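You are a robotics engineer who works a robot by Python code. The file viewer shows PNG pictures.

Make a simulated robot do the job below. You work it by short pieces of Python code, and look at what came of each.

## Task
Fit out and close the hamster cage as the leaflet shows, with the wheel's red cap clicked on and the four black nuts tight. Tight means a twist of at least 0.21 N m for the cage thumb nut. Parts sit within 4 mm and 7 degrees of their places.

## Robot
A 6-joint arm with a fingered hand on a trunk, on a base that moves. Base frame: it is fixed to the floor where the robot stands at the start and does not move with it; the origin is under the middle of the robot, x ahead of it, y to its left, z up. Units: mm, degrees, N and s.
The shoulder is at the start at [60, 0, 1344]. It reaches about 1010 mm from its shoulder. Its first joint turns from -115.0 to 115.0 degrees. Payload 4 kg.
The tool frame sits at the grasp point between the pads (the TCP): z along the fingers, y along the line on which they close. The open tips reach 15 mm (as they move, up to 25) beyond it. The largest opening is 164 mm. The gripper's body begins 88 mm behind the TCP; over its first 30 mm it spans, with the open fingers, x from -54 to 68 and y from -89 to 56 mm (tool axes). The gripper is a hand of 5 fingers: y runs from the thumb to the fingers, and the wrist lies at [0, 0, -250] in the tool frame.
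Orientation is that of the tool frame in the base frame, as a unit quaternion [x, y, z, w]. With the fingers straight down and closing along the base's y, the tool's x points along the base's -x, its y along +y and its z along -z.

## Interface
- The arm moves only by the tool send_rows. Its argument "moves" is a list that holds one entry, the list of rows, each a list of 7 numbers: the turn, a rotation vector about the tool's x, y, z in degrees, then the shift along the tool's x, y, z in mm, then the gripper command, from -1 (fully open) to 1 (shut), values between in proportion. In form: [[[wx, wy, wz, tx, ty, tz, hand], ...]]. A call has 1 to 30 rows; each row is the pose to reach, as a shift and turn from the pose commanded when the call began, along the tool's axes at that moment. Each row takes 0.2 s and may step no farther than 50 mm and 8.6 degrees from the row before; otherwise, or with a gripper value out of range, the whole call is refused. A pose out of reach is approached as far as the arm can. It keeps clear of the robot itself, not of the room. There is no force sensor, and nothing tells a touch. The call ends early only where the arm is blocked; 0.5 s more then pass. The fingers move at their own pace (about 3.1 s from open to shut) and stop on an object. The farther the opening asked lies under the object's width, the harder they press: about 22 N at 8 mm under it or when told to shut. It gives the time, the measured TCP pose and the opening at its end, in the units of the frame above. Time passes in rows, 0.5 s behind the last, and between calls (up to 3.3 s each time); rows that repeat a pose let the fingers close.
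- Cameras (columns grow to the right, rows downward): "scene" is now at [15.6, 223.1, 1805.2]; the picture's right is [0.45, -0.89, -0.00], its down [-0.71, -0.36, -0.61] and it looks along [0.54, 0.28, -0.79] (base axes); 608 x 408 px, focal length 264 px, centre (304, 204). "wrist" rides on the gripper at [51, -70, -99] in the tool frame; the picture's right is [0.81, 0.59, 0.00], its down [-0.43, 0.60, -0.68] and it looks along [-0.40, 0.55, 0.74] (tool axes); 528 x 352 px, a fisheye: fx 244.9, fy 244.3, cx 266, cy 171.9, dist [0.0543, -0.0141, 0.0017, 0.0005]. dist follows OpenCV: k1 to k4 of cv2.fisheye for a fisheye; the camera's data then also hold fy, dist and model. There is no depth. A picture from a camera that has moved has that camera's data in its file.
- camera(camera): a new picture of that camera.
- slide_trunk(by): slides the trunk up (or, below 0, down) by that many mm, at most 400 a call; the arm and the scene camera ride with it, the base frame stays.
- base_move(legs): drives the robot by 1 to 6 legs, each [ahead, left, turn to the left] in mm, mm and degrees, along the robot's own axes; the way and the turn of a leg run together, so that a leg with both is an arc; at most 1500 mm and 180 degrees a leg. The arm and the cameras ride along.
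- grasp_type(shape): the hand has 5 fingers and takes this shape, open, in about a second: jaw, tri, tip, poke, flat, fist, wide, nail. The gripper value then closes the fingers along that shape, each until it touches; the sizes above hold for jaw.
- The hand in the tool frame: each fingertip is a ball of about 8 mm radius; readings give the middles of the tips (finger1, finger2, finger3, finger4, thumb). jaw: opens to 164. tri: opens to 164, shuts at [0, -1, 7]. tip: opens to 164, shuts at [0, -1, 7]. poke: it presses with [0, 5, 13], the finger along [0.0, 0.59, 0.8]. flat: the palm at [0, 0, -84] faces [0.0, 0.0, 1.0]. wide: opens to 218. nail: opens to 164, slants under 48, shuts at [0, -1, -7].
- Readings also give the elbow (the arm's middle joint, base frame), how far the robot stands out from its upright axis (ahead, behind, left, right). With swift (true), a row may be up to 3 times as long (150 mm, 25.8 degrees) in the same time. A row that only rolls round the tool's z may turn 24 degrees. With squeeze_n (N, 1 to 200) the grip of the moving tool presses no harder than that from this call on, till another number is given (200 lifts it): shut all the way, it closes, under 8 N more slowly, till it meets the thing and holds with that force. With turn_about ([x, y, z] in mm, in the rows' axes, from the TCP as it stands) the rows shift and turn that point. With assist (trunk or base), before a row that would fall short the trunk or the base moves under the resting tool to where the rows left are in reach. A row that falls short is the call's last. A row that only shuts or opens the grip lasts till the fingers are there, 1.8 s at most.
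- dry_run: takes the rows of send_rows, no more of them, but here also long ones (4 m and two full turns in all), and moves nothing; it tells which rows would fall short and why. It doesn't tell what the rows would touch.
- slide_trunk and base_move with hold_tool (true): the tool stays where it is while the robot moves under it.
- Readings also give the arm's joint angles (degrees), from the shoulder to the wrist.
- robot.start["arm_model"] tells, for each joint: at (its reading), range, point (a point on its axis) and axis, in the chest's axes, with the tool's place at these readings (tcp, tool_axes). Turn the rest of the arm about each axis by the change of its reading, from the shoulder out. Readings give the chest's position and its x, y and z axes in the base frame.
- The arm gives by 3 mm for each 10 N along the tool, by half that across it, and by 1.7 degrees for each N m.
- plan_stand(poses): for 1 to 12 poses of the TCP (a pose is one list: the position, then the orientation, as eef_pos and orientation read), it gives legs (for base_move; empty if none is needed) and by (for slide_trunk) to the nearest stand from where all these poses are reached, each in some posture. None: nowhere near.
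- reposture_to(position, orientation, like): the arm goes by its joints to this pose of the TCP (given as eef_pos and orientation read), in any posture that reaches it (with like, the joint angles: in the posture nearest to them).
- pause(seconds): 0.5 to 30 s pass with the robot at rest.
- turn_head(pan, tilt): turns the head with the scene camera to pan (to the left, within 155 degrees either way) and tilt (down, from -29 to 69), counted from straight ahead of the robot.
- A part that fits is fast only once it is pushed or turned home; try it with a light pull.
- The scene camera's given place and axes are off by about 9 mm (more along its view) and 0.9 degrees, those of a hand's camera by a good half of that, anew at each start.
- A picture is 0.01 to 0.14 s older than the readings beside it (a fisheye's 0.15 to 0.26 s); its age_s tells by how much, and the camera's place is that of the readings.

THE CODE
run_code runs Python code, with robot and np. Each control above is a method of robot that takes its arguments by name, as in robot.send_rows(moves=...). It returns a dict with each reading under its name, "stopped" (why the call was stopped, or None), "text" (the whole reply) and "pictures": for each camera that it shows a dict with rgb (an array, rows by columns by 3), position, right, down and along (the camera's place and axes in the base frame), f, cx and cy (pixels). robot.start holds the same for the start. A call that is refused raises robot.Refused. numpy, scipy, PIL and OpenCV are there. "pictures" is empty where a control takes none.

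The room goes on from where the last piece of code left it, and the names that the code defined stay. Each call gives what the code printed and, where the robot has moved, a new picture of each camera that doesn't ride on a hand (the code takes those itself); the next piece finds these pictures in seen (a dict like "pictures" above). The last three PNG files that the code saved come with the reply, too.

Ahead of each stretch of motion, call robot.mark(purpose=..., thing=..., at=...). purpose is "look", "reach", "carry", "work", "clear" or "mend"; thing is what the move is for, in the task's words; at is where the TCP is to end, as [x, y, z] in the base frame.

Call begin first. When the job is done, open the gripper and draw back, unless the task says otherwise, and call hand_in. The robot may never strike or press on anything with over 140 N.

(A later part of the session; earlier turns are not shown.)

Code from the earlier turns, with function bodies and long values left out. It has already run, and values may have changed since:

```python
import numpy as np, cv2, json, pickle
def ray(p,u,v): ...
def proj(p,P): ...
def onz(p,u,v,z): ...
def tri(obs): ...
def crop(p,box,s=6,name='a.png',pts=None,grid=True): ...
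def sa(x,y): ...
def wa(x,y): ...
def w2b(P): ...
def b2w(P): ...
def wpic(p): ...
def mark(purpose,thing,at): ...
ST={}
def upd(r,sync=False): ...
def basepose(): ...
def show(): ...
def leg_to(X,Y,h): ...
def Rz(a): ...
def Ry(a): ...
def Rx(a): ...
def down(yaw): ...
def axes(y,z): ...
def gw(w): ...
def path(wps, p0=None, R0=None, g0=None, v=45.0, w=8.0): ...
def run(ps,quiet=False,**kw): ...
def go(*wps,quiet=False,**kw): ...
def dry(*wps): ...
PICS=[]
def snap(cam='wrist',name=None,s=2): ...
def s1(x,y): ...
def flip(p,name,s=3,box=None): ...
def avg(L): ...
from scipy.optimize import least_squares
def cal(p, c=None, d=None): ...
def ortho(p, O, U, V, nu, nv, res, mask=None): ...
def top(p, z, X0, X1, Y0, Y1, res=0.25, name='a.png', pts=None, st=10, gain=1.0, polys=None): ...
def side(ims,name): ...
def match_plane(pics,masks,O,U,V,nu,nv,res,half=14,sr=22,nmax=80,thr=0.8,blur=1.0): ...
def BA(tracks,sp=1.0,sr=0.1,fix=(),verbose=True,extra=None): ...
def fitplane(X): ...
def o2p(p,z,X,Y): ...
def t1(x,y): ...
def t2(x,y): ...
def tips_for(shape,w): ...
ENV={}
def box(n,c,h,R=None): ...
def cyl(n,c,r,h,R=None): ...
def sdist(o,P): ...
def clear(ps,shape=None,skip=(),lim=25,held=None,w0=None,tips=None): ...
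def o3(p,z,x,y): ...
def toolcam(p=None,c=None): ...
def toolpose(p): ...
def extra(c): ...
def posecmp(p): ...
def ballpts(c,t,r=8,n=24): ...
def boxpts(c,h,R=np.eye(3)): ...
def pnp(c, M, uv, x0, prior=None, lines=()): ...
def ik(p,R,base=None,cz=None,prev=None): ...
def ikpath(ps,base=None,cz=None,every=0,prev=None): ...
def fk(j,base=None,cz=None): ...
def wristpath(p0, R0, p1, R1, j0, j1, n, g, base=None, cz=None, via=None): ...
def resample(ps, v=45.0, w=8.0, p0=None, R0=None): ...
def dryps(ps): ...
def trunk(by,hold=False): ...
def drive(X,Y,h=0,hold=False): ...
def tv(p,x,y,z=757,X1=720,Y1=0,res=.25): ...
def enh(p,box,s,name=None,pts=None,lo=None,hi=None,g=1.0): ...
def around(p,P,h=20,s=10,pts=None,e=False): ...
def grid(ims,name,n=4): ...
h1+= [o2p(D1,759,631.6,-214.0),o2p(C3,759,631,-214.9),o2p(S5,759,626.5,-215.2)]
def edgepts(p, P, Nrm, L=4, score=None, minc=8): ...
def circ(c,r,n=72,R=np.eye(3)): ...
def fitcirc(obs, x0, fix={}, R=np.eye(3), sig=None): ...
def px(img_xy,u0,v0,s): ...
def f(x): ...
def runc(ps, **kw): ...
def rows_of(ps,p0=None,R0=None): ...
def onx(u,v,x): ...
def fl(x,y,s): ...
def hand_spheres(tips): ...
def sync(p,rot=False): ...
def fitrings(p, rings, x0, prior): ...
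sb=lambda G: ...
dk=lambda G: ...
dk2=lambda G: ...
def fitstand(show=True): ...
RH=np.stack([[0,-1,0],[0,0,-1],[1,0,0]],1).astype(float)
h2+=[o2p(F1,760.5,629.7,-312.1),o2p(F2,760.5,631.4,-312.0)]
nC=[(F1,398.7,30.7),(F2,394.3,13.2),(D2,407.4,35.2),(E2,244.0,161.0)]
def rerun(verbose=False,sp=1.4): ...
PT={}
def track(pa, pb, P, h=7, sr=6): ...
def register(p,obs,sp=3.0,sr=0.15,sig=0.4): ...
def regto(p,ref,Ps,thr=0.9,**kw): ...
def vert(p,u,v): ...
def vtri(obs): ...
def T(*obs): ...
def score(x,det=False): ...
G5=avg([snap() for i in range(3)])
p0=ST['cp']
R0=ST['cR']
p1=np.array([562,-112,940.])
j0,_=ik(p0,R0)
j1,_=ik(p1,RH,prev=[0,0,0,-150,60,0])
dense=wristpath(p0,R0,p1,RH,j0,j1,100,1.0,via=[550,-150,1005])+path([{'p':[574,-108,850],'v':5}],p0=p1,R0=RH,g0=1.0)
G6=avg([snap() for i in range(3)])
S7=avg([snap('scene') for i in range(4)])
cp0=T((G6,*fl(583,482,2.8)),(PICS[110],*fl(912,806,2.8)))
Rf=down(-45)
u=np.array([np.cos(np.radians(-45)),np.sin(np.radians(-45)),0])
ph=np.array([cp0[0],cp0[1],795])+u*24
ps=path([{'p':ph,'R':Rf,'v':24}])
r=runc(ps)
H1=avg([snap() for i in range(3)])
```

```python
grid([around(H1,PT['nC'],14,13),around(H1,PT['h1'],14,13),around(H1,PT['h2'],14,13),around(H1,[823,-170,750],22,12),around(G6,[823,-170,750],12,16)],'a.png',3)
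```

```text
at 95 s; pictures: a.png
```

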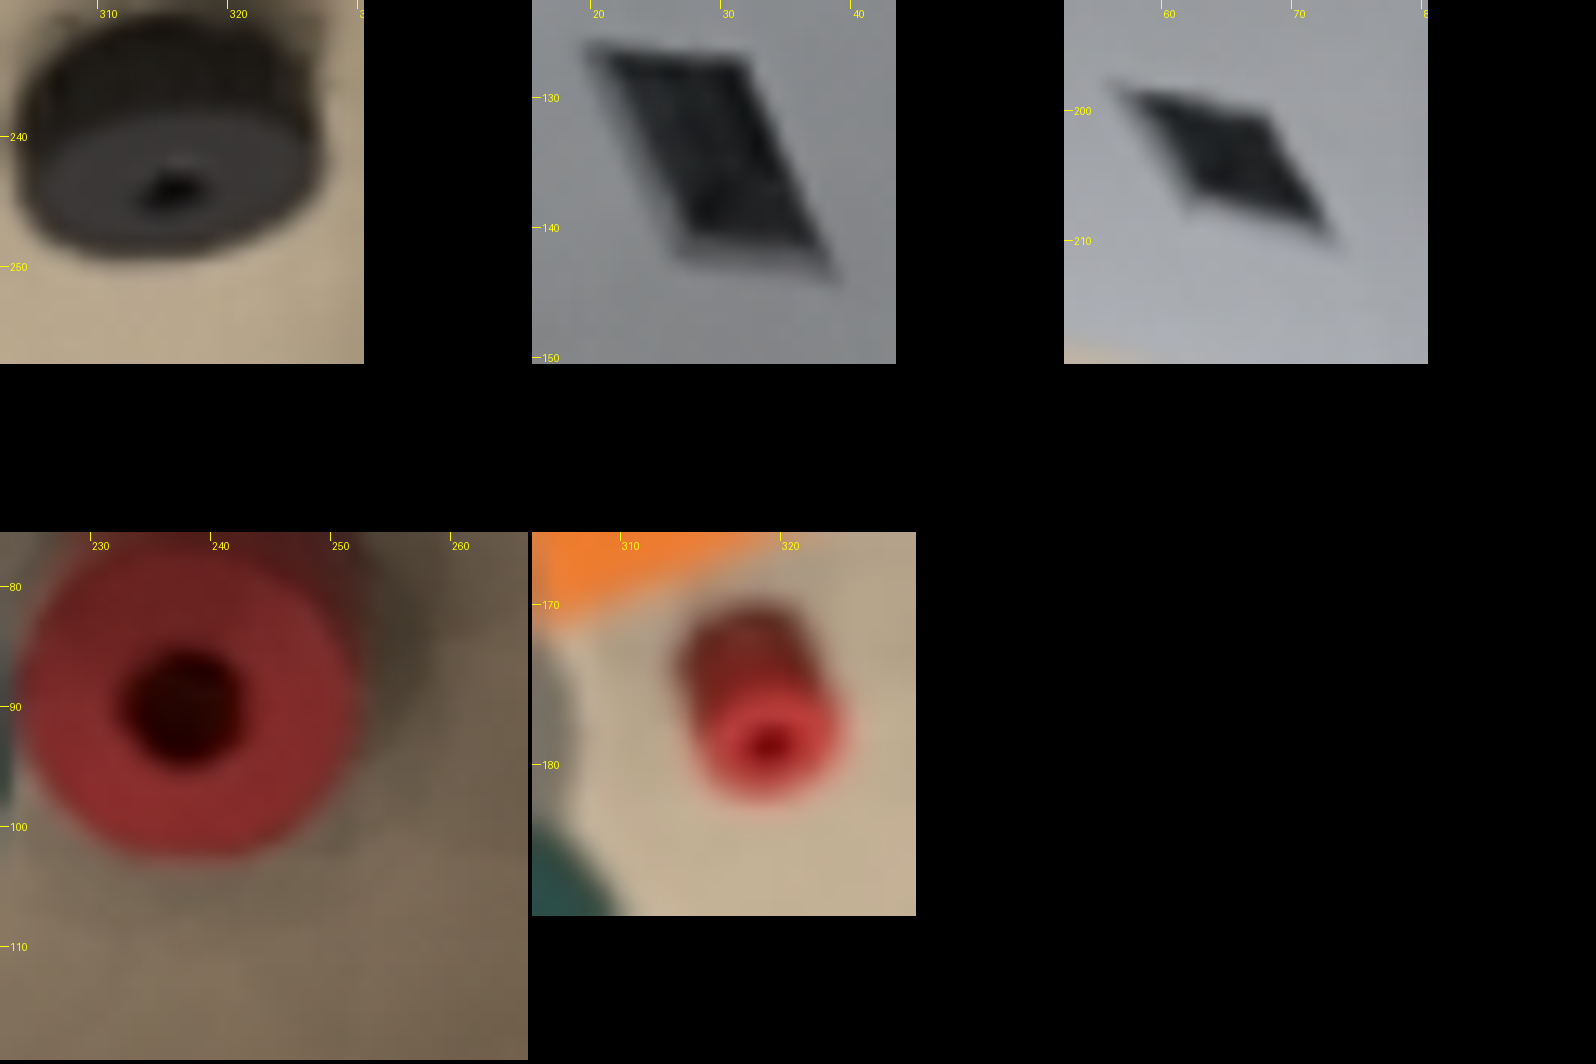

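```python
nC+=[(H1,315.7,244.0)]; h1+=[(H1,29.3,135.2)]; h2+=[(H1,65.0,204.3)]
rerun(); posecmp(H1); q=cal(H1)
T((H1,237.7,90.3),(G6,319.3,178.7))
for z in (756,758,760):
    x=fitcirc([(H1,[(223.7,90),(252.7,90),(238.5,102.6),(228,99.5),(249,98.5),(238,76.3)])],[815,-165,z,9],{2:z}); print(onz(q,237.7,90.3,z))
crop(H1,(205,60,265,112),16,'a.png',pts=proj(q,np.vstack([circ([*onz(q,237.7,90.3,757)[:2],757],9,16)[0],circ([*onz(q,237.7,90.3,757)[:2],740.5],9,16)[0]])))
```

```text
[-0.36, 0.2, -0.17, -0.69, -1.84, -5.9] {'h1': [628.6, -214.9, 759.9], 'h2': [628.8, -312.7, 760.8], 'rc': [590.7, -277.0, 760.7], 'hub': [873.2, -208.6, 772.1], 'capt': [926.9, -81.5, 755.2], 'nB': [758.9, -203.3, 754.7], 'lh': [939.9, 9.9, 744.9], 'nC': [923.2, -333.9, 756.0], 'sh1': [584.2, 80.5, 745.7]}
118 true [ 841.8 -189.4  796.2] -cmd [ 0.8 -1.1  1.2] -read [ 1.5 -1.5  1.1] rot-cmd [-0.1 -0.1 -0.1]
[819.8, -164.5, 756.4] err 1.2
circle [ 819.8 -163.5  756.     9.1] rms 0.23 7
[ 819.7 -163.8  756. ]
circle [ 819.9 -162.6  758.     9. ] rms 0.23 7
[ 819.8 -162.9  758. ]
circle [ 820.  -161.7  760.     8.9] rms 0.23 7
[ 819.9 -162.   760. ]
at 95 s; pictures: a.png
```

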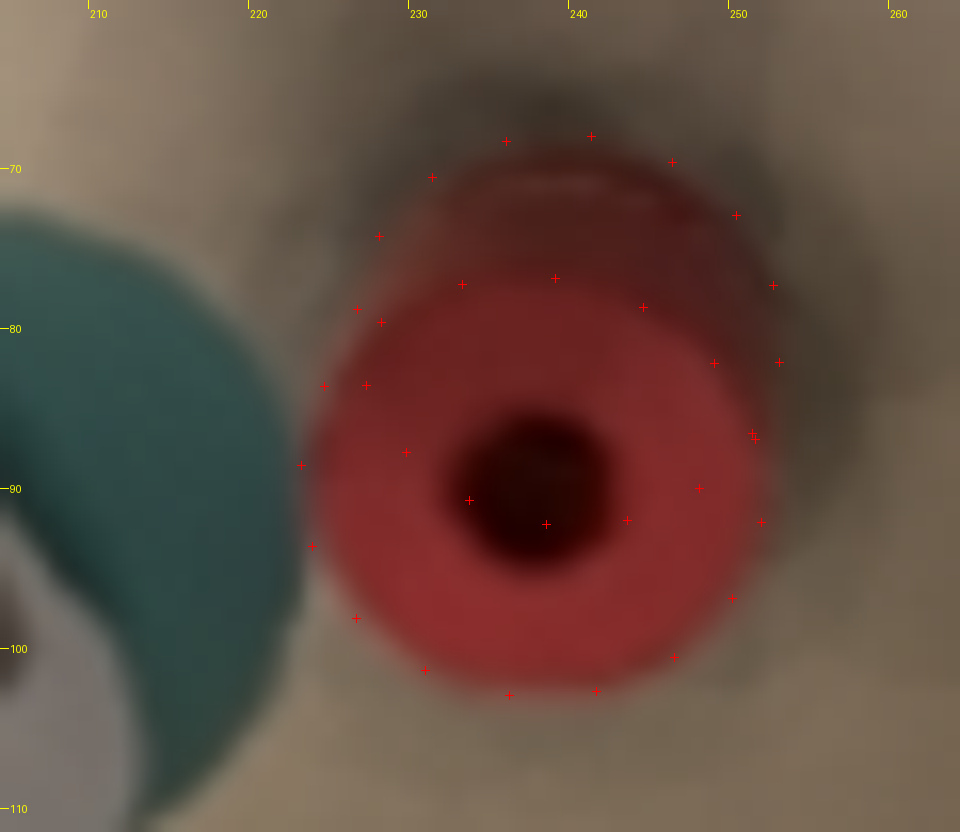

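```python
def stroke(c,head,pts,off,zt=740.5,v=2.5,tip=np.array([0,-49.2,7.1])):
    u=np.array([np.cos(np.radians(head)),np.sin(np.radians(head)),0]); R=down(head)
    P=[np.array([c[0],c[1],zt+h])+u*s-R@tip-off for s,h in pts]
    return [{'p':P[0]+[0,0,22],'R':R,'v':20},{'p':P[0],'v':8,'hold':1}]+[{'p':q,'v':v} for q in P[1:]]
wp=stroke([819.7,-163.8],-45,[(-21.5,10.3),(-17,13.9),(-12,19.2),(-6.5,23.2),(0,25.8),(7,27)],np.array([0.8,-1.1,1.2]))
ps=path(wp); clear(ps); mark('mend','red cap',ps[-1][0]); r=runc(ps)
H2=avg([snap() for i in range(2)]); posecmp(H2); crop(H2,(180,70,340,230),6,'a.png')
```

```text
rows 20 clear: [('table', (1.0, 'f1t', 4)), ('nutB', (10.0, 'f4t', 3)), ('roof2', (16.8, 'f1t', 4)), ('roof', (17.1, 'f1t', 3))]
t 99.6 p [ 858.2 -202.9  771.9] cmd [ 858.6 -202.4  773.4] rot err [-0.2 -0.2  0.1] w 81.0 J [-7.5, 55.3, 0.0, 64.6, -0.1, 59.9, 53.4] base [ 123.7 -300.8    0.9] chest z 1023.0 stopped None
wrist pic 121
wrist pic 122
121 true [ 859.3 -203.1  773.3] -cmd [ 0.6 -0.7 -0.1] -read [ 1.  -0.2  1.4] rot-cmd [-0.1 -0.1 -0.1]
at 100 s; pictures: scene, a.png
```

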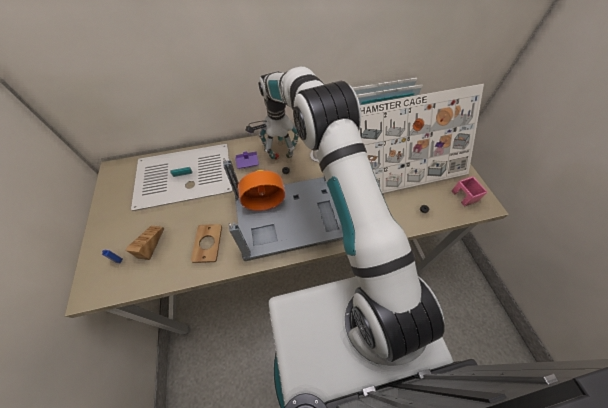

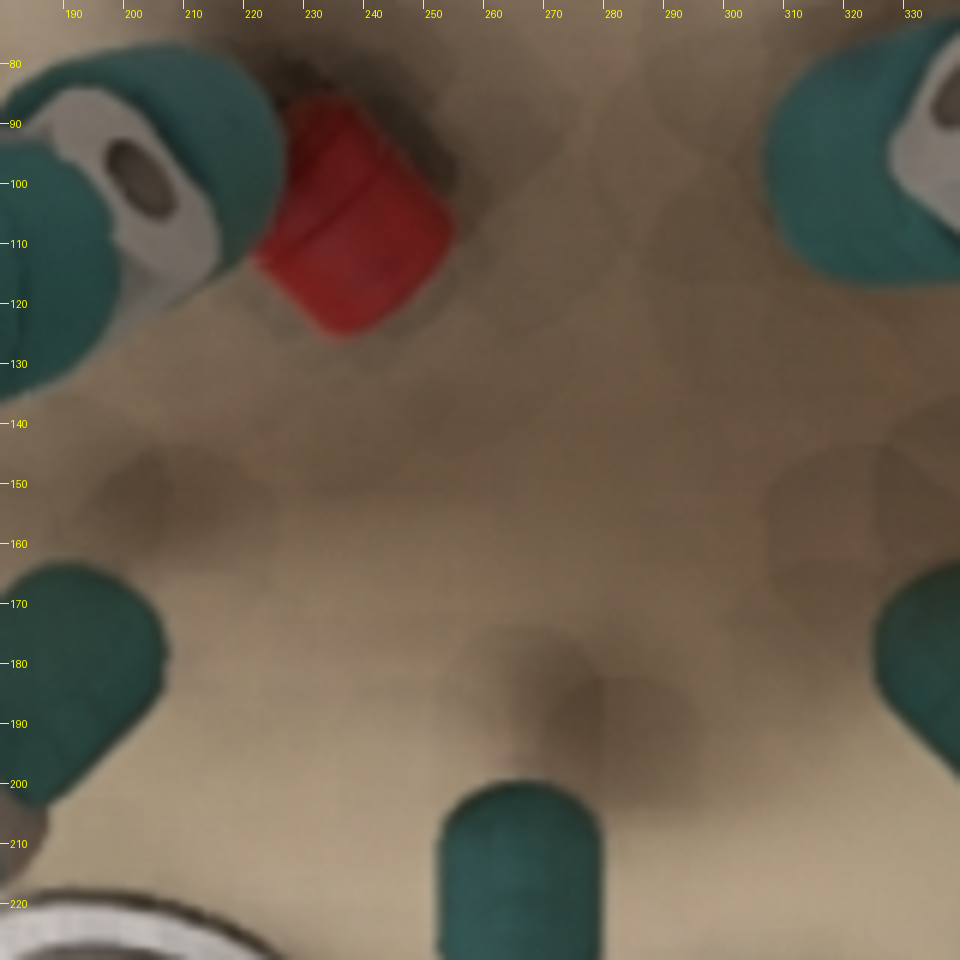

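```python
H3=avg([snap() for i in range(3)]); regto(H3,H1,[PT['nC'],PT['h1'],PT['h2'],[780,-330,744],[873,-111,753]],thr=0.8)
def cylmask(q,c,ax,r,h,shape,ss=4):
    ax=np.array(ax,float)/np.linalg.norm(ax); a=np.cross(ax,[0.01,0.02,1]); a/=np.linalg.norm(a); b=np.cross(ax,a); th=np.linspace(0,2*np.pi,48)
    ring=r*(np.outer(np.cos(th),a)+np.outer(np.sin(th),b)); P=np.vstack([c+ax*h/2+ring,c-ax*h/2+ring]); uv=proj(q,P)
    return cv2.convexHull(uv.astype(np.float32))[:,0]
def redpts(p,box):
    a=cv2.resize(p['rgb'][box[1]:box[3],box[0]:box[2]].astype(np.float32),None,fx=4,fy=4,interpolation=cv2.INTER_CUBIC)
    m=((a[...,0]/(a[...,1]+a[...,2]+4))>1.05).astype(np.uint8); cs=cv2.findContours(m,cv2.RETR_EXTERNAL,cv2.CHAIN_APPROX_NONE)[0]
    c=max(cs,key=len)[::3,0].astype(float); return (c+.5)/4-.5+[box[0],box[1]]
uv=redpts(H3,(205,70,275,140)); uv=uv[~((uv[:,0]<228.5)&(uv[:,1]<112))]
q=cal(H3)
def f(x):
    hull=cylmask(q,np.array([x[0],x[1],749.5]),[np.cos(np.radians(x[2])),np.sin(np.radians(x[2])),0],9,16,None)
    return np.array([cv2.pointPolygonTest(hull,(float(a),float(b)),True) for a,b in uv])
s=least_squares(f,[831,-175,-45],diff_step=None,x_scale=1,loss='soft_l1',f_scale=.5,jac=lambda x:np.stack([(f(x+np.eye(3)[i]*.1)-f(x-np.eye(3)[i]*.1))/.2 for i in range(3)],1)); x=s.x; print(x,s.fun.std())
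crop(H3,(205,70,275,140),12,'a.png',pts=cylmask(q,np.array([x[0],x[1],749.5]),[np.cos(np.radians(x[2])),np.sin(np.radians(x[2])),0],9,16,None))
```

```text
wrist pic 123
wrist pic 124
wrist pic 125
d [-0.03, -0.53, -0.15, -1.58, 0.01, 1.82] res [0.39, 0.34]
123 true [ 858.4 -203.2  775.3] -cmd [-0.3 -0.8  1.9] -read [ 0.1 -0.3  3.4] rot-cmd [-0.1 -0.6 -0.2]
[ 836.6 -180.8  -41.3] 0.6254115051377255
at 100 s; pictures: a.png
```

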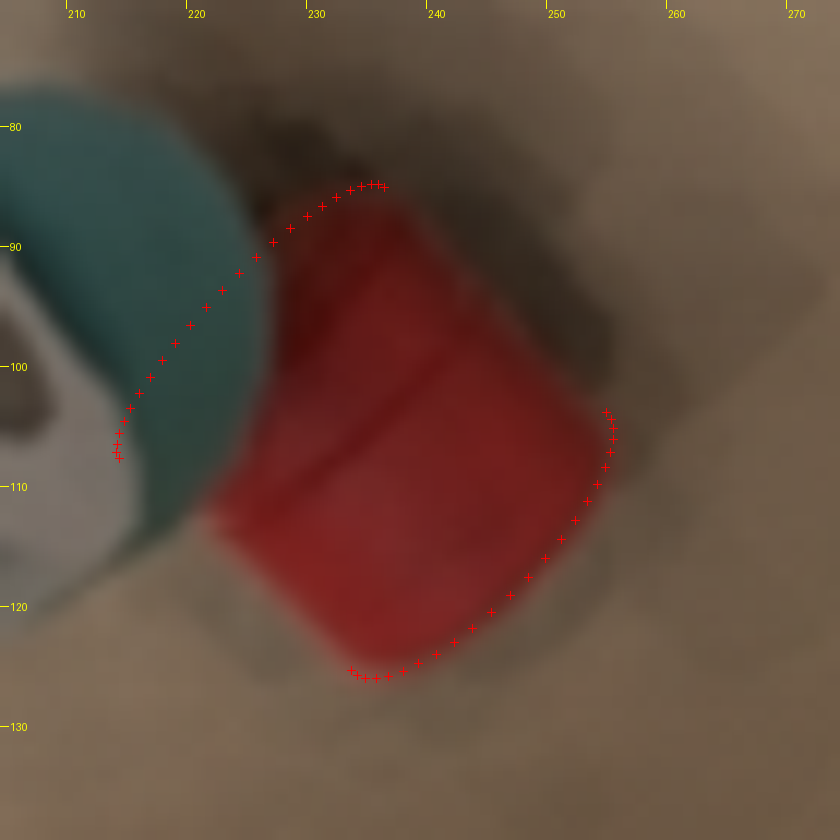

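```python
H3['d']=np.zeros(6); q=cal(H3)
s=least_squares(f,x,loss='soft_l1',f_scale=.5,jac=lambda x:np.stack([(f(x+np.eye(3)[i]*.1)-f(x-np.eye(3)[i]*.1))/.2 for i in range(3)],1)); x=s.x; print(x,s.fun.std())
off=toolpose(H3)[0]-H3['cp']; off[2]=0.5; print(off)
wp=stroke(x[:2],-42,[(-20.8,11),(-16,15),(-11,19.9),(-5.5,23.3),(1,25.5),(6,26.8)],off)
wp[0]['p']=wp[1]['p']+[0,0,12]
ps=path(wp); r=runc(ps)
H4=avg([snap() for i in range(2)]); posecmp(H4); crop(H4,(180,70,340,230),6,'a.png')
```

```text
[ 837.1 -179.8  -41.3] 0.7206303326130186
[ 0.6 -0.7  0.5]
t 103.6 p [ 878.1 -217.3  774.4] cmd [ 877.5 -216.1  773.9] rot err [-0.1 -0.  -0.1] w 81.1 J [-6.2, 58.3, 0.0, 58.8, -0.1, 62.7, 49.2] base [ 123.7 -300.8    0.9] chest z 1023.0 stopped None
wrist pic 126
wrist pic 127
126 true [ 877.6 -217.1  774.6] -cmd [ 0.1 -1.   0.7] -read [-0.4  0.1  0.2] rot-cmd [-0.1 -0.1 -0.2]
at 104 s; pictures: scene, a.png
```

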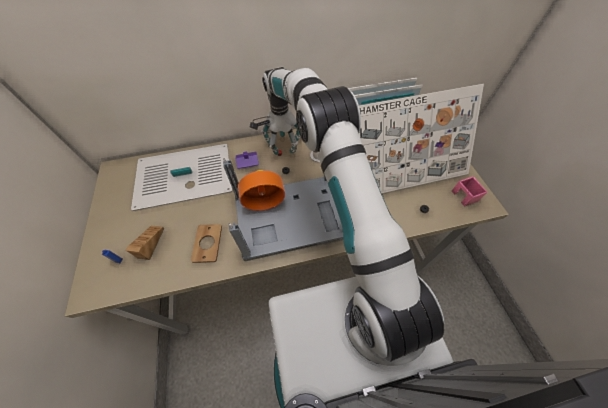

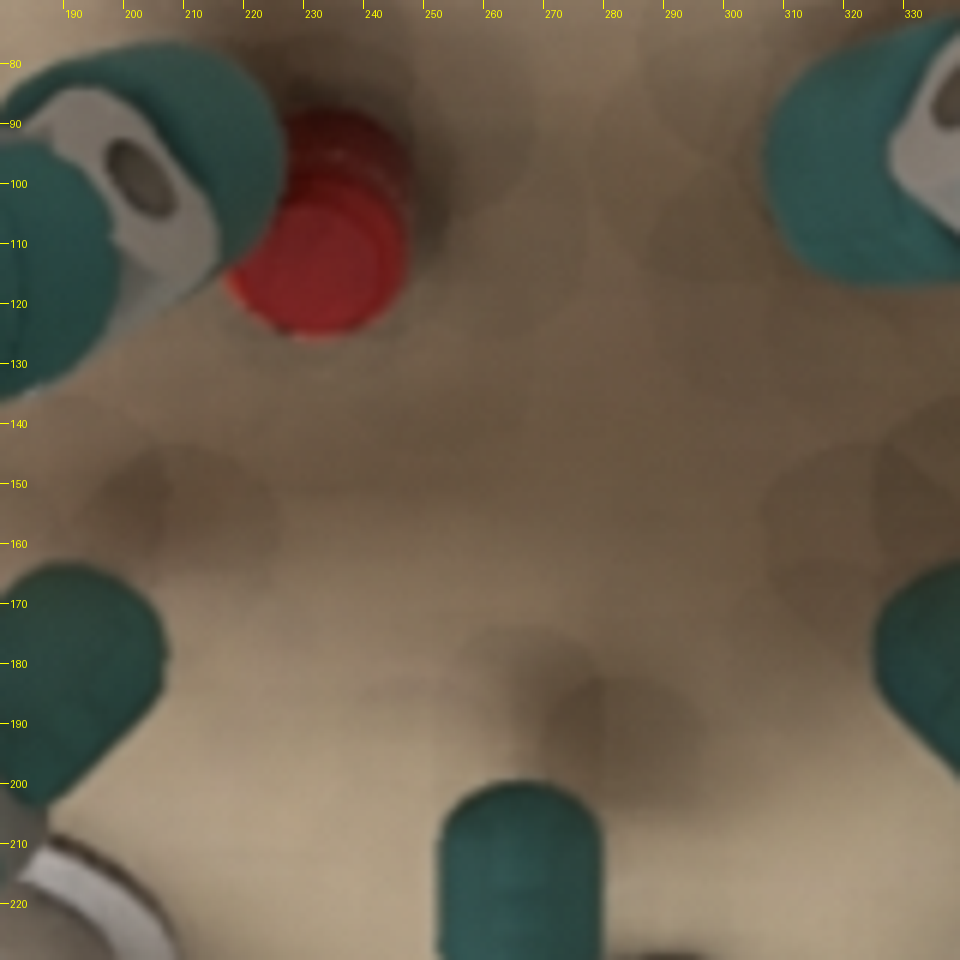

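```python
q=cal(H4); cc=onz(q,231.6,113.5,756.5); print(cc)
x=fitcirc([(H4,[(247.3,112),(232,126),(220,119.5),(243,121.5),(243,102)])],[cc[0],cc[1],755.5,9],{2:755.5,3:9})
off=toolpose(H4)[0]-H4['cp']; p=np.array([x[0],x[1],757.6])-off
mark('reach','red cap',p)
r=go({'p':ST['cp']+[-6,6,3],'n':1},{'p':p+[0,0,14],'v':14,'g':gw(44),'R':down(-30)},{'p':p,'v':6})
H5=snap(); posecmp(H5); crop(H5,(190,90,350,240),5,'a.png')
r=go({'g':1.0,'n':3},squeeze_n=15); print(r['fingertips'])
H6=snap(); crop(H6,(190,90,350,240),5,'b.png')
r=go({'p':p+[0,0,25],'v':8}); print(r['fingertips'])
H7=avg([snap() for i in range(3)]); crop(H7,(190,90,350,240),5,'c.png')
```

```text
[ 853.5 -197.2  756.5]
circle [ 853.3 -196.7  755.5    9. ] rms 0.37 7
t 105.3 p [ 852.6 -196.5  756.9] cmd [ 853.2 -195.6  756.9] rot err [-0.1  0.1 -0.2] w 45.0 J [-8.1, 55.8, 0.0, 66.0, 0.0, 58.1, 39.2] base [ 123.7 -300.8    0.9] chest z 1023.0 stopped None
wrist pic 128
128 true [ 853.7 -196.6  756.8] -cmd [ 0.5 -0.9 -0.1] -read [ 1.1 -0.1 -0.1] rot-cmd [-0.   0.  -0.2]
t 107.2 p [ 852.6 -196.5  757. ] cmd [ 853.2 -195.6  756.9] rot err [-0.1  0.1 -0.2] w 13.4 J [-8.1, 55.8, 0.0, 66.0, 0.0, 58.0, 39.2] base [ 123.7 -300.8    0.9] chest z 1023.0 stopped None
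[[12.5, -3.7, 7.5], [7.7, 10.0, 7.0], [-7.9, 10.6, 7.1], [-14.5, -4.0, 6.3], [0.2, -14.7, 5.5]]
wrist pic 129
t 108.4 p [ 853.7 -196.   784.2] cmd [ 853.2 -195.6  781.9] rot err [-0.1 -0.  -0.2] w 13.4 J [-8.2, 53.7, 0.0, 65.9, 0.0, 60.2, 39.2] base [ 123.7 -300.8    0.9] chest z 1023.0 stopped None
[[12.5, -3.7, 7.5], [7.7, 10.0, 7.0], [-7.9, 10.6, 7.1], [-14.5, -4.0, 6.3], [0.2, -14.7, 5.5]]
wrist pic 130
wrist pic 131
wrist pic 132
at 108 s; pictures: scene, a.png, b.png, c.png
```

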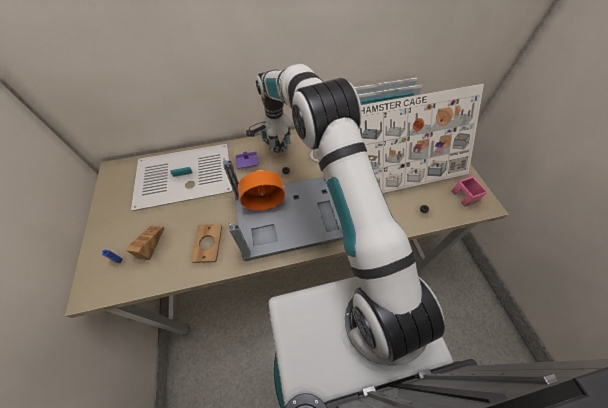

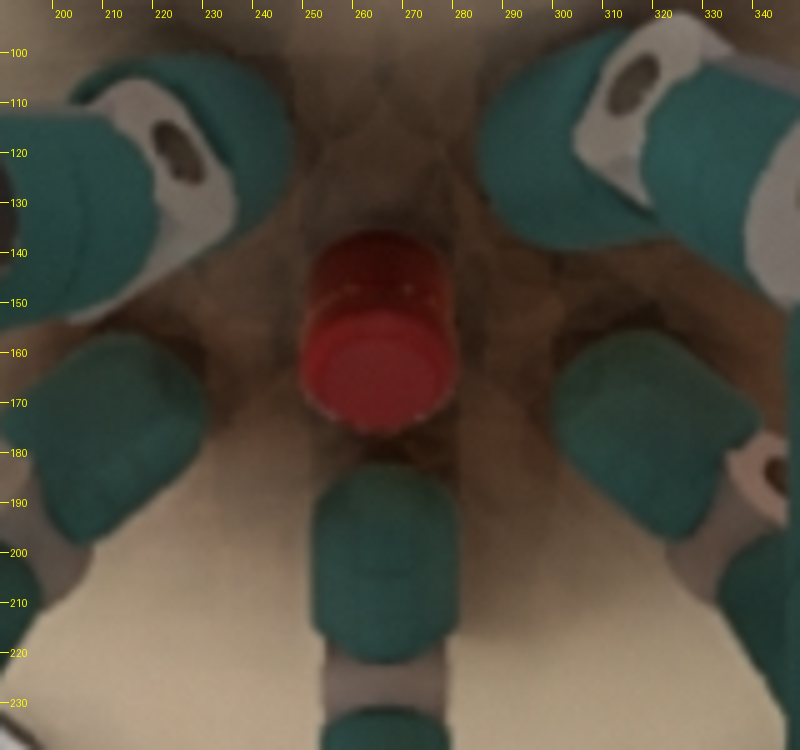

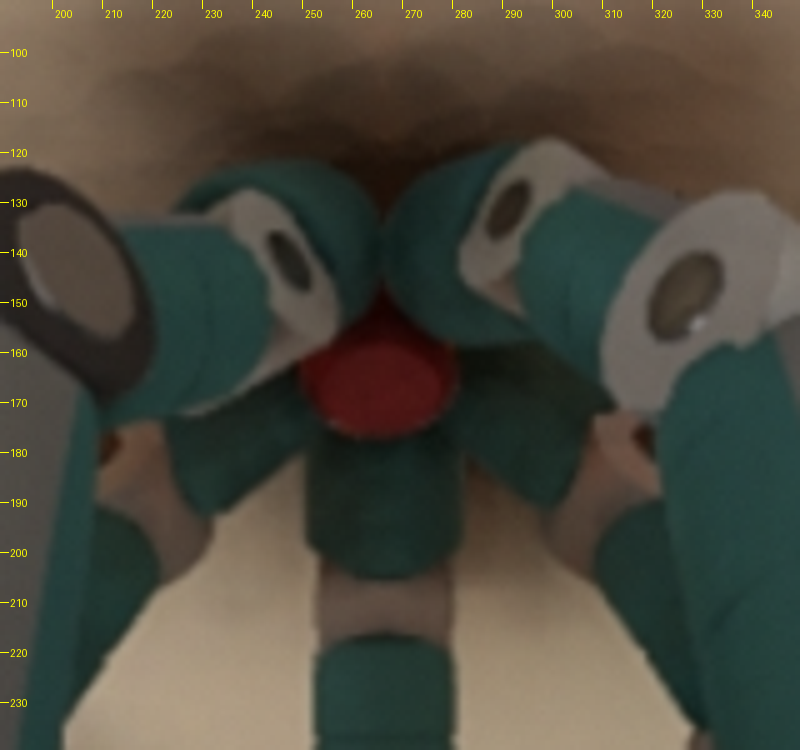

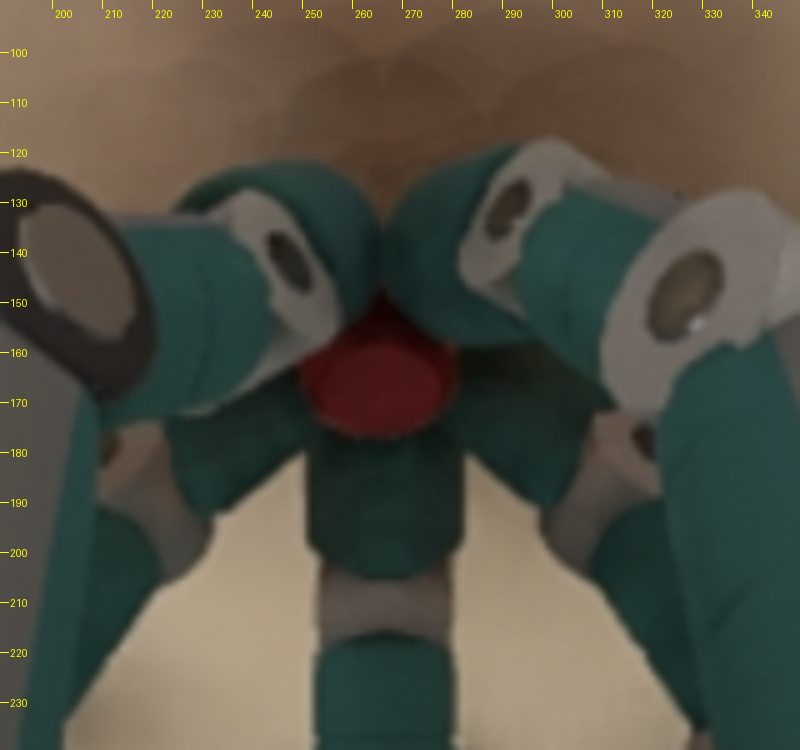

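```python
mark('carry','red cap',[595,-107.5,842])
ps=path([{'p':[820,-150,950],'v':35,'R':down(-10)}]); r=runc(ps); assert r['gripper_width']>10
drive(-128,-297,1.1); assert ST['r']['gripper_width']>10
p0=ST['cp'];R0=ST['cR']; p1=np.array([556,-113,925.])
j0,_=ik(p0,R0); j1,_=ik(p1,RH,prev=[0,0,0,-150,60,0])
dense=wristpath(p0,R0,p1,RH,j0,j1,100,1.0,via=[545,-160,985])+path([{'p':[556,-107,843],'v':5}],p0=p1,R0=RH,g0=1.0)
ps=resample(dense,v=38,w=8); b=clear(ps,lim=30,tips=r['fingertips']); J=ikpath(ps)
assert min([v[0] for v in b.values()]+[30])>4
r=runc(ps); print(r['fingertips'])
I1=avg([snap() for i in range(3)]); flip(I1,'a.png',2.8); posecmp(I1)
```

```text
t 110.1 p [ 819.5 -150.3  949.8] cmd [ 820. -150.  950.] rot err [-0.1 -0.3  0.2] w 13.3 J [-12.6, 39.2, 0.0, 66.3, -0.3, 74.2, 23.3] base [ 123.7 -300.8    0.9] chest z 1023.0 stopped None
t 112.2 p [ 566.8 -146.8  949.6] cmd [ 566.8 -146.8  949.6] rot err [0. 0. 0.] w 13.3 J [-12.6, 39.3, 0.0, 66.2, -0.3, 74.2, 23.3] base [-130.3 -298.1    1. ] chest z 1022.9 stopped None
rows 26 clear: [('pFL', (6.0, 'palm', 25)), ('pFL2', (13.4, 'palm', 19)), ('wheel', (26.3, 'f2t', 25)), ('floor', (27.0, 'palm', 25))]
margin [ 77.9  50.6  24.2  11.4   3.  149.9] max step [2.1 6.  3.2 8.1 3.4 1.8] last [ -25.7   48.7  117.9 -152.6   78.    -6.1]
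t 117.9 p [ 555.2 -106.3  843.4] cmd [ 556. -107.  843.] rot err [ 0.3 -0.1  0.2] w 13.3 J [-26.1, 48.5, 0.0, 118.1, -152.7, 78.2, -5.7] base [-130.4 -298.1    1. ] chest z 1023.0 stopped None
[[13.1, -5.0, 6.5], [7.7, 10.0, 7.0], [-8.3, 9.6, 6.4], [-14.7, -5.1, 5.9], [0.2, -14.7, 5.5]]
wrist pic 133
wrist pic 134
wrist pic 135
133 true [ 557.3 -106.7  842.8] -cmd [ 1.3  0.3 -0.2] -read [ 2.  -0.4 -0.6] rot-cmd [ 0.3 -0.   0.1]
at 118 s; pictures: scene, a.png
```

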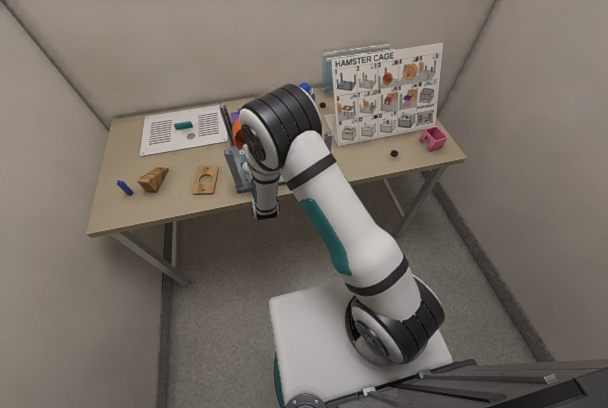

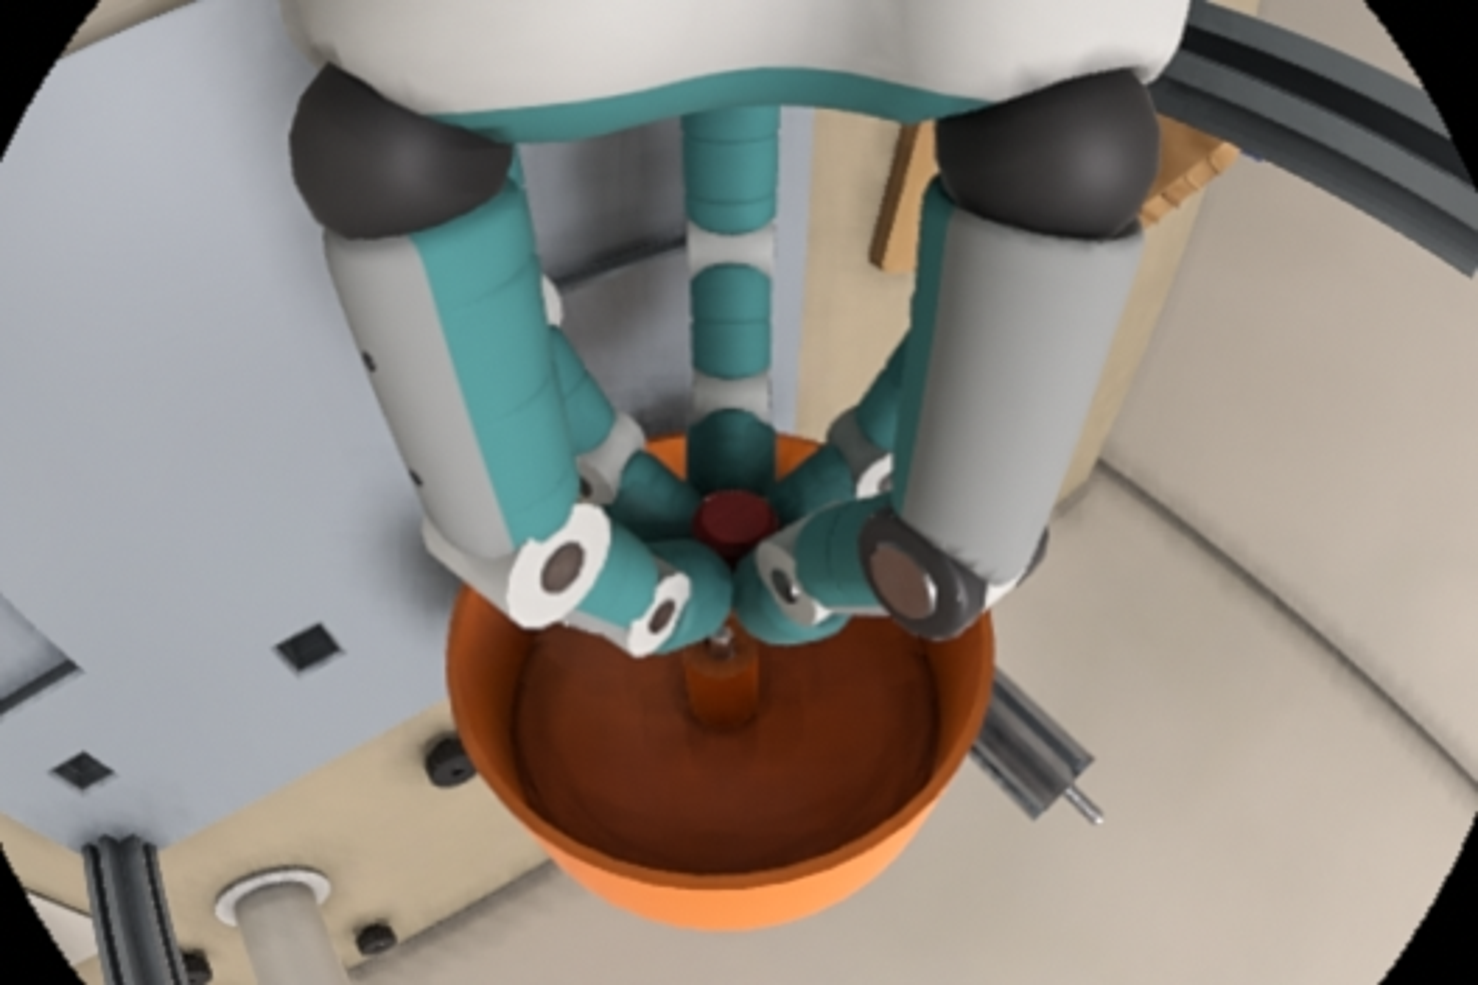

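```python
WR2=[(0,67.5,[(100,116),(137,152)],lambda G:G[...,2]-G[...,0],5),(0,64.5,[(-125,15)],lambda G:np.abs(G[...,0]),3),(0,67.5,[(-150,-115),(8,42)],lambda G:G[...,2],5),(0,67.5,[(-90,-20)],lambda G:G[...,0],4),(48,67.5,[(-85,-25)],lambda G:G[...,2],5)]
x0b=[0,0,0,1,39]+[0,0]*5; prb=[3,3,5,5,5, .2,.01,.3,.01,.2,.01,.2,.01,.2,.6]
Rw,tw,xw,uv=fitrings(I1,WR2,x0b,prb)
c=toolcam()
a=crop(I1,(165,10,375,210),4,None,pts=uv)
tipP=tw+Rw@[0,0,11]
b=enh(I1,(245,100,290,185),12,pts=proj(c,np.vstack([circ([0,0,-1],8,12)[0],circ(tw+Rw@[0,0,17],10,12,Rw)[0],[tipP]])),lo=0,hi=150)
side([a,b],'a.png')
for z in(48,50,52): d=ray(c,269.3,123.8); print(c['position']+d*(z-c['position'][2])/d[2],tw+Rw@[0,0,z-tw[2]])
```

```text
[1.82, -0.06, 1.48, 3.69, 36.3, -0.05, 0.0, 0.04, -0.0, 0.17, -0.0, 0.06, -0.0, -0.2, -0.19] +- [0.2, 0.22, 0.12, 0.17, 0.32, 0.2, 0.01, 0.14, 0.01, 0.16, 0.01, 0.15, 0.01, 0.23, 0.62] rms 0.2680064062347054 [7, 34, 20, 18, 20]
[ 1.2  2.1 48. ] [ 1.5  3.3 48. ]
[ 0.5  3.1 50. ] [ 1.5  3.3 50. ]
[-0.2  4.1 52. ] [ 1.5  3.2 52. ]
at 118 s; pictures: a.png
```

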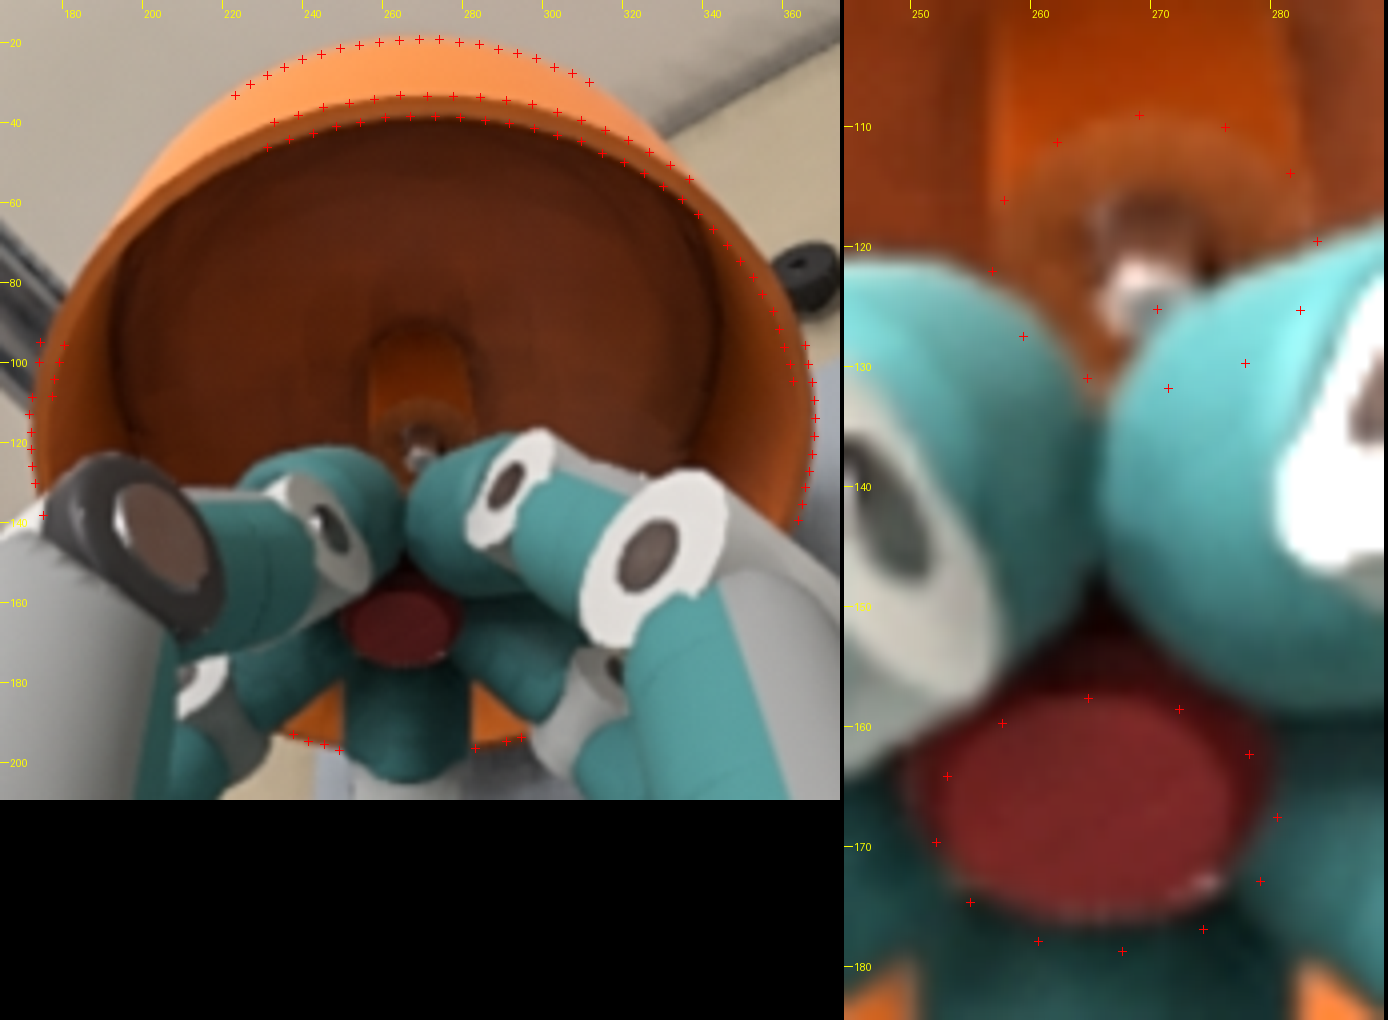

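```python
r=go({'p':ST['cp']+ST['cR']@[1.8,3.3,20],'v':10},{'p':ST['cp']+ST['cR']@[1.8,3.3,28.5],'v':4,'hold':1})
I2=avg([snap() for i in range(3)]); posecmp(I2)
WR3=[(0,67.5,[(100,112),(140,152)],lambda G:G[...,2]-G[...,0],5),(0,64.5,[(-78,-30)],lambda G:np.abs(G[...,0]),3),(0,67.5,[(-125,-100),(-8,15)],lambda G:G[...,2],5),(0,67.5,[(-80,-28)],lambda G:G[...,0],4),(48,67.5,[(-80,-28)],lambda G:G[...,2],5)]
x0c=[1.8,0,0,0,8]+[0,0]*5; prc=[.7,.7,5,5,5, .2,.01,.2,.01,.2,.01,.2,.01,.2,.4]
Rw,tw,xw,uv=fitrings(I2,WR3,x0c,prc); print('tip',tw+Rw@[0,-0.3,11.2])
side([crop(I2,(135,10,395,240),4,None,pts=uv),enh(I2,(245,140,290,185),11,lo=0,hi=150)],'a.png')
```

```text
t 119.5 p [ 585.2 -108.   838.8] cmd [ 584.5 -108.8  839.7] rot err [0.2 0.1 0.2] w 13.3 J [-24.1, 50.4, 0.0, 113.4, -154.4, 75.3, -6.5] base [-130.4 -298.1    1. ] chest z 1022.9 stopped None
wrist pic 136
wrist pic 137
wrist pic 138
136 true [ 584.9 -109.4  840. ] -cmd [ 0.4 -0.6  0.3] -read [-0.3 -1.4  1.2] rot-cmd [0.4 0.1 0.1]
[1.44, 0.03, -1.14, -2.37, 8.05, -0.0, -0.0, 0.03, 0.0, -0.08, -0.0, 0.02, 0.0, 0.01, 0.06] +- [0.23, 0.22, 0.11, 0.12, 0.32, 0.2, 0.01, 0.14, 0.01, 0.13, 0.01, 0.13, 0.01, 0.17, 0.4] rms 0.29699172143309344 [8, 16, 15, 18, 18]
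tip [-1.1 -2.9 19.2]
at 120 s; pictures: scene, a.png
```

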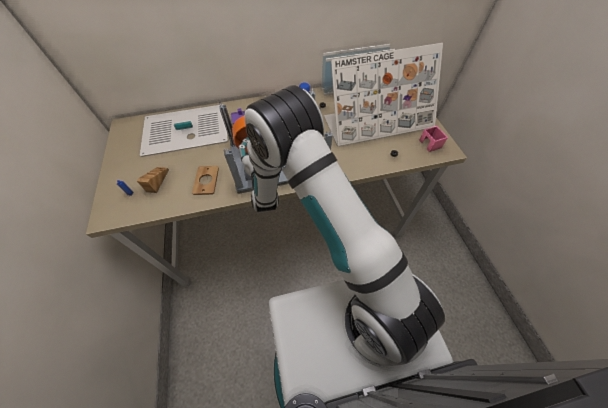

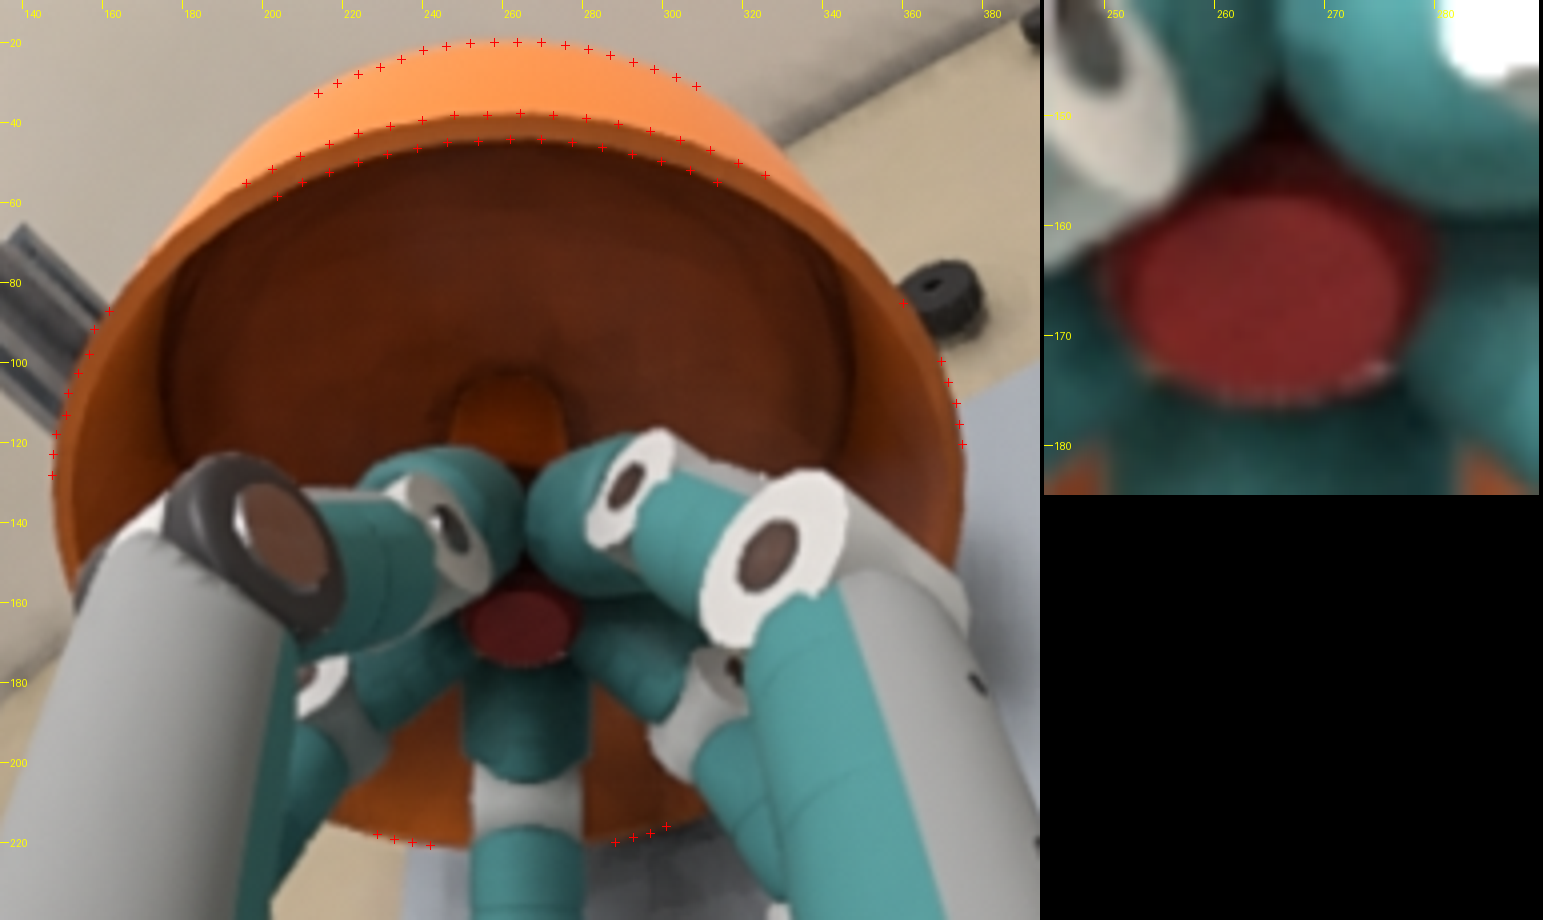

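```python
r=go({'p':ST['cp']+ST['cR']@[-0.6,-2.5,1.5],'hold':1})
I3=[snap() for i in range(3)][-1]; posecmp(I3)
Rw,tw,xw,uv=fitrings(I3,WR3,[1.5,0,-.5,0,6.5]+[0,0]*5,prc); print('tip',tw+Rw@[0,-0.3,11.2])
```

```text
t 120.1 p [ 586.8 -108.4  842.1] cmd [ 586.  -108.2  842.2] rot err [0.3 0.  0. ] w 13.3 J [-24.1, 50.1, 0.0, 113.3, -154.3, 74.9, -6.7] base [-130.4 -298.1    1. ] chest z 1022.9 stopped None
wrist pic 139
wrist pic 140
wrist pic 141
141 true [ 588.3 -110.   843.2] -cmd [ 2.3 -1.8  1. ] -read [ 1.5 -1.6  1.1] rot-cmd [0.3 0.1 0.1]
[1.38, 0.01, -0.5, -0.21, 6.18, -0.01, 0.0, 0.04, 0.0, -0.03, -0.0, 0.01, 0.0, -0.02, 0.02] +- [0.21, 0.21, 0.1, 0.12, 0.3, 0.2, 0.01, 0.14, 0.01, 0.13, 0.01, 0.13, 0.01, 0.16, 0.39] rms 0.2773799735694424 [8, 16, 15, 18, 18]
tip [-0.5 -0.8 17.4]
at 120 s; pictures: scene
```

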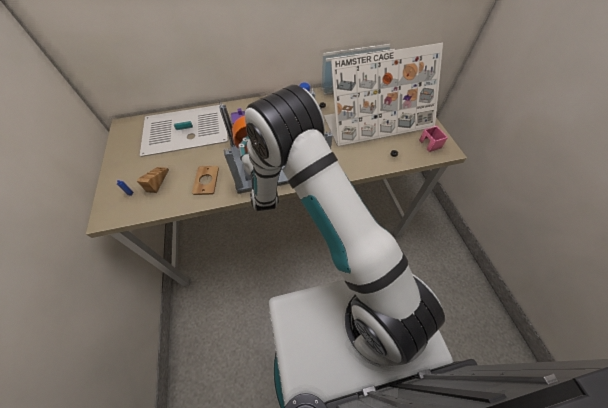

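```python
pI=ST['cp'].copy()
mark('work','red cap',pI+[16,0,0])
r=go({'p':pI+ST['cR']@[0,-0.5,10],'v':2,'hold':1}); print(r['fingertips'])
I4=[snap() for i in range(2)][-1]
LM2=[PT['h1'],PT['h2'],PT['nC'],[780,-343,744],[668,-328,761],PT['nB'],[600,108,746]]
regto(I4,I3,LM2,thr=0.85)
Rw,tw,xw,uv=fitrings(I4,WR3,[0.5,0,-.5,0,-1.5]+[0,0]*5,[1.5,1]+prc[2:])
side([enh(q,(235,125,300,190),11,lo=0,hi=150) for q in (I3,I4)],'a.png')
```

```text
t 121.6 p [ 596.4 -106.8  842.3] cmd [ 596.  -108.2  842.7] rot err [0.3 0.  0. ] w 12.2 J [-23.7, 50.5, 0.0, 111.8, -154.6, 73.9, -7.1] base [-130.4 -298.1    1. ] chest z 1022.9 stopped None
[[13.1, -5.0, 6.5], [7.7, 10.0, 7.0], [-8.3, 9.6, 6.4], [-14.7, -5.1, 5.9], [0.4, -15.0, 6.8]]
wrist pic 142
wrist pic 143
d [-0.11, 0.07, 0.08, -0.5, -0.86, 2.89] res [0.87, 0.4, 0.43, 0.18, 0.19, 5.55]
143 true [ 596.3 -108.6  845.3] -cmd [ 0.3 -0.4  2.6] -read [-0.1 -1.8  3. ] rot-cmd [0.2 0.1 0.1]
[-0.3, 0.13, 0.03, -0.12, 0.13, -0.03, 0.0, 0.03, 0.0, 0.02, -0.0, 0.05, 0.0, -0.07, -0.02] +- [0.23, 0.23, 0.11, 0.13, 0.31, 0.2, 0.01, 0.14, 0.01, 0.13, 0.01, 0.14, 0.01, 0.18, 0.39] rms 0.3409251460656759 [8, 16, 17, 18, 18]
at 122 s; pictures: scene, a.png
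```

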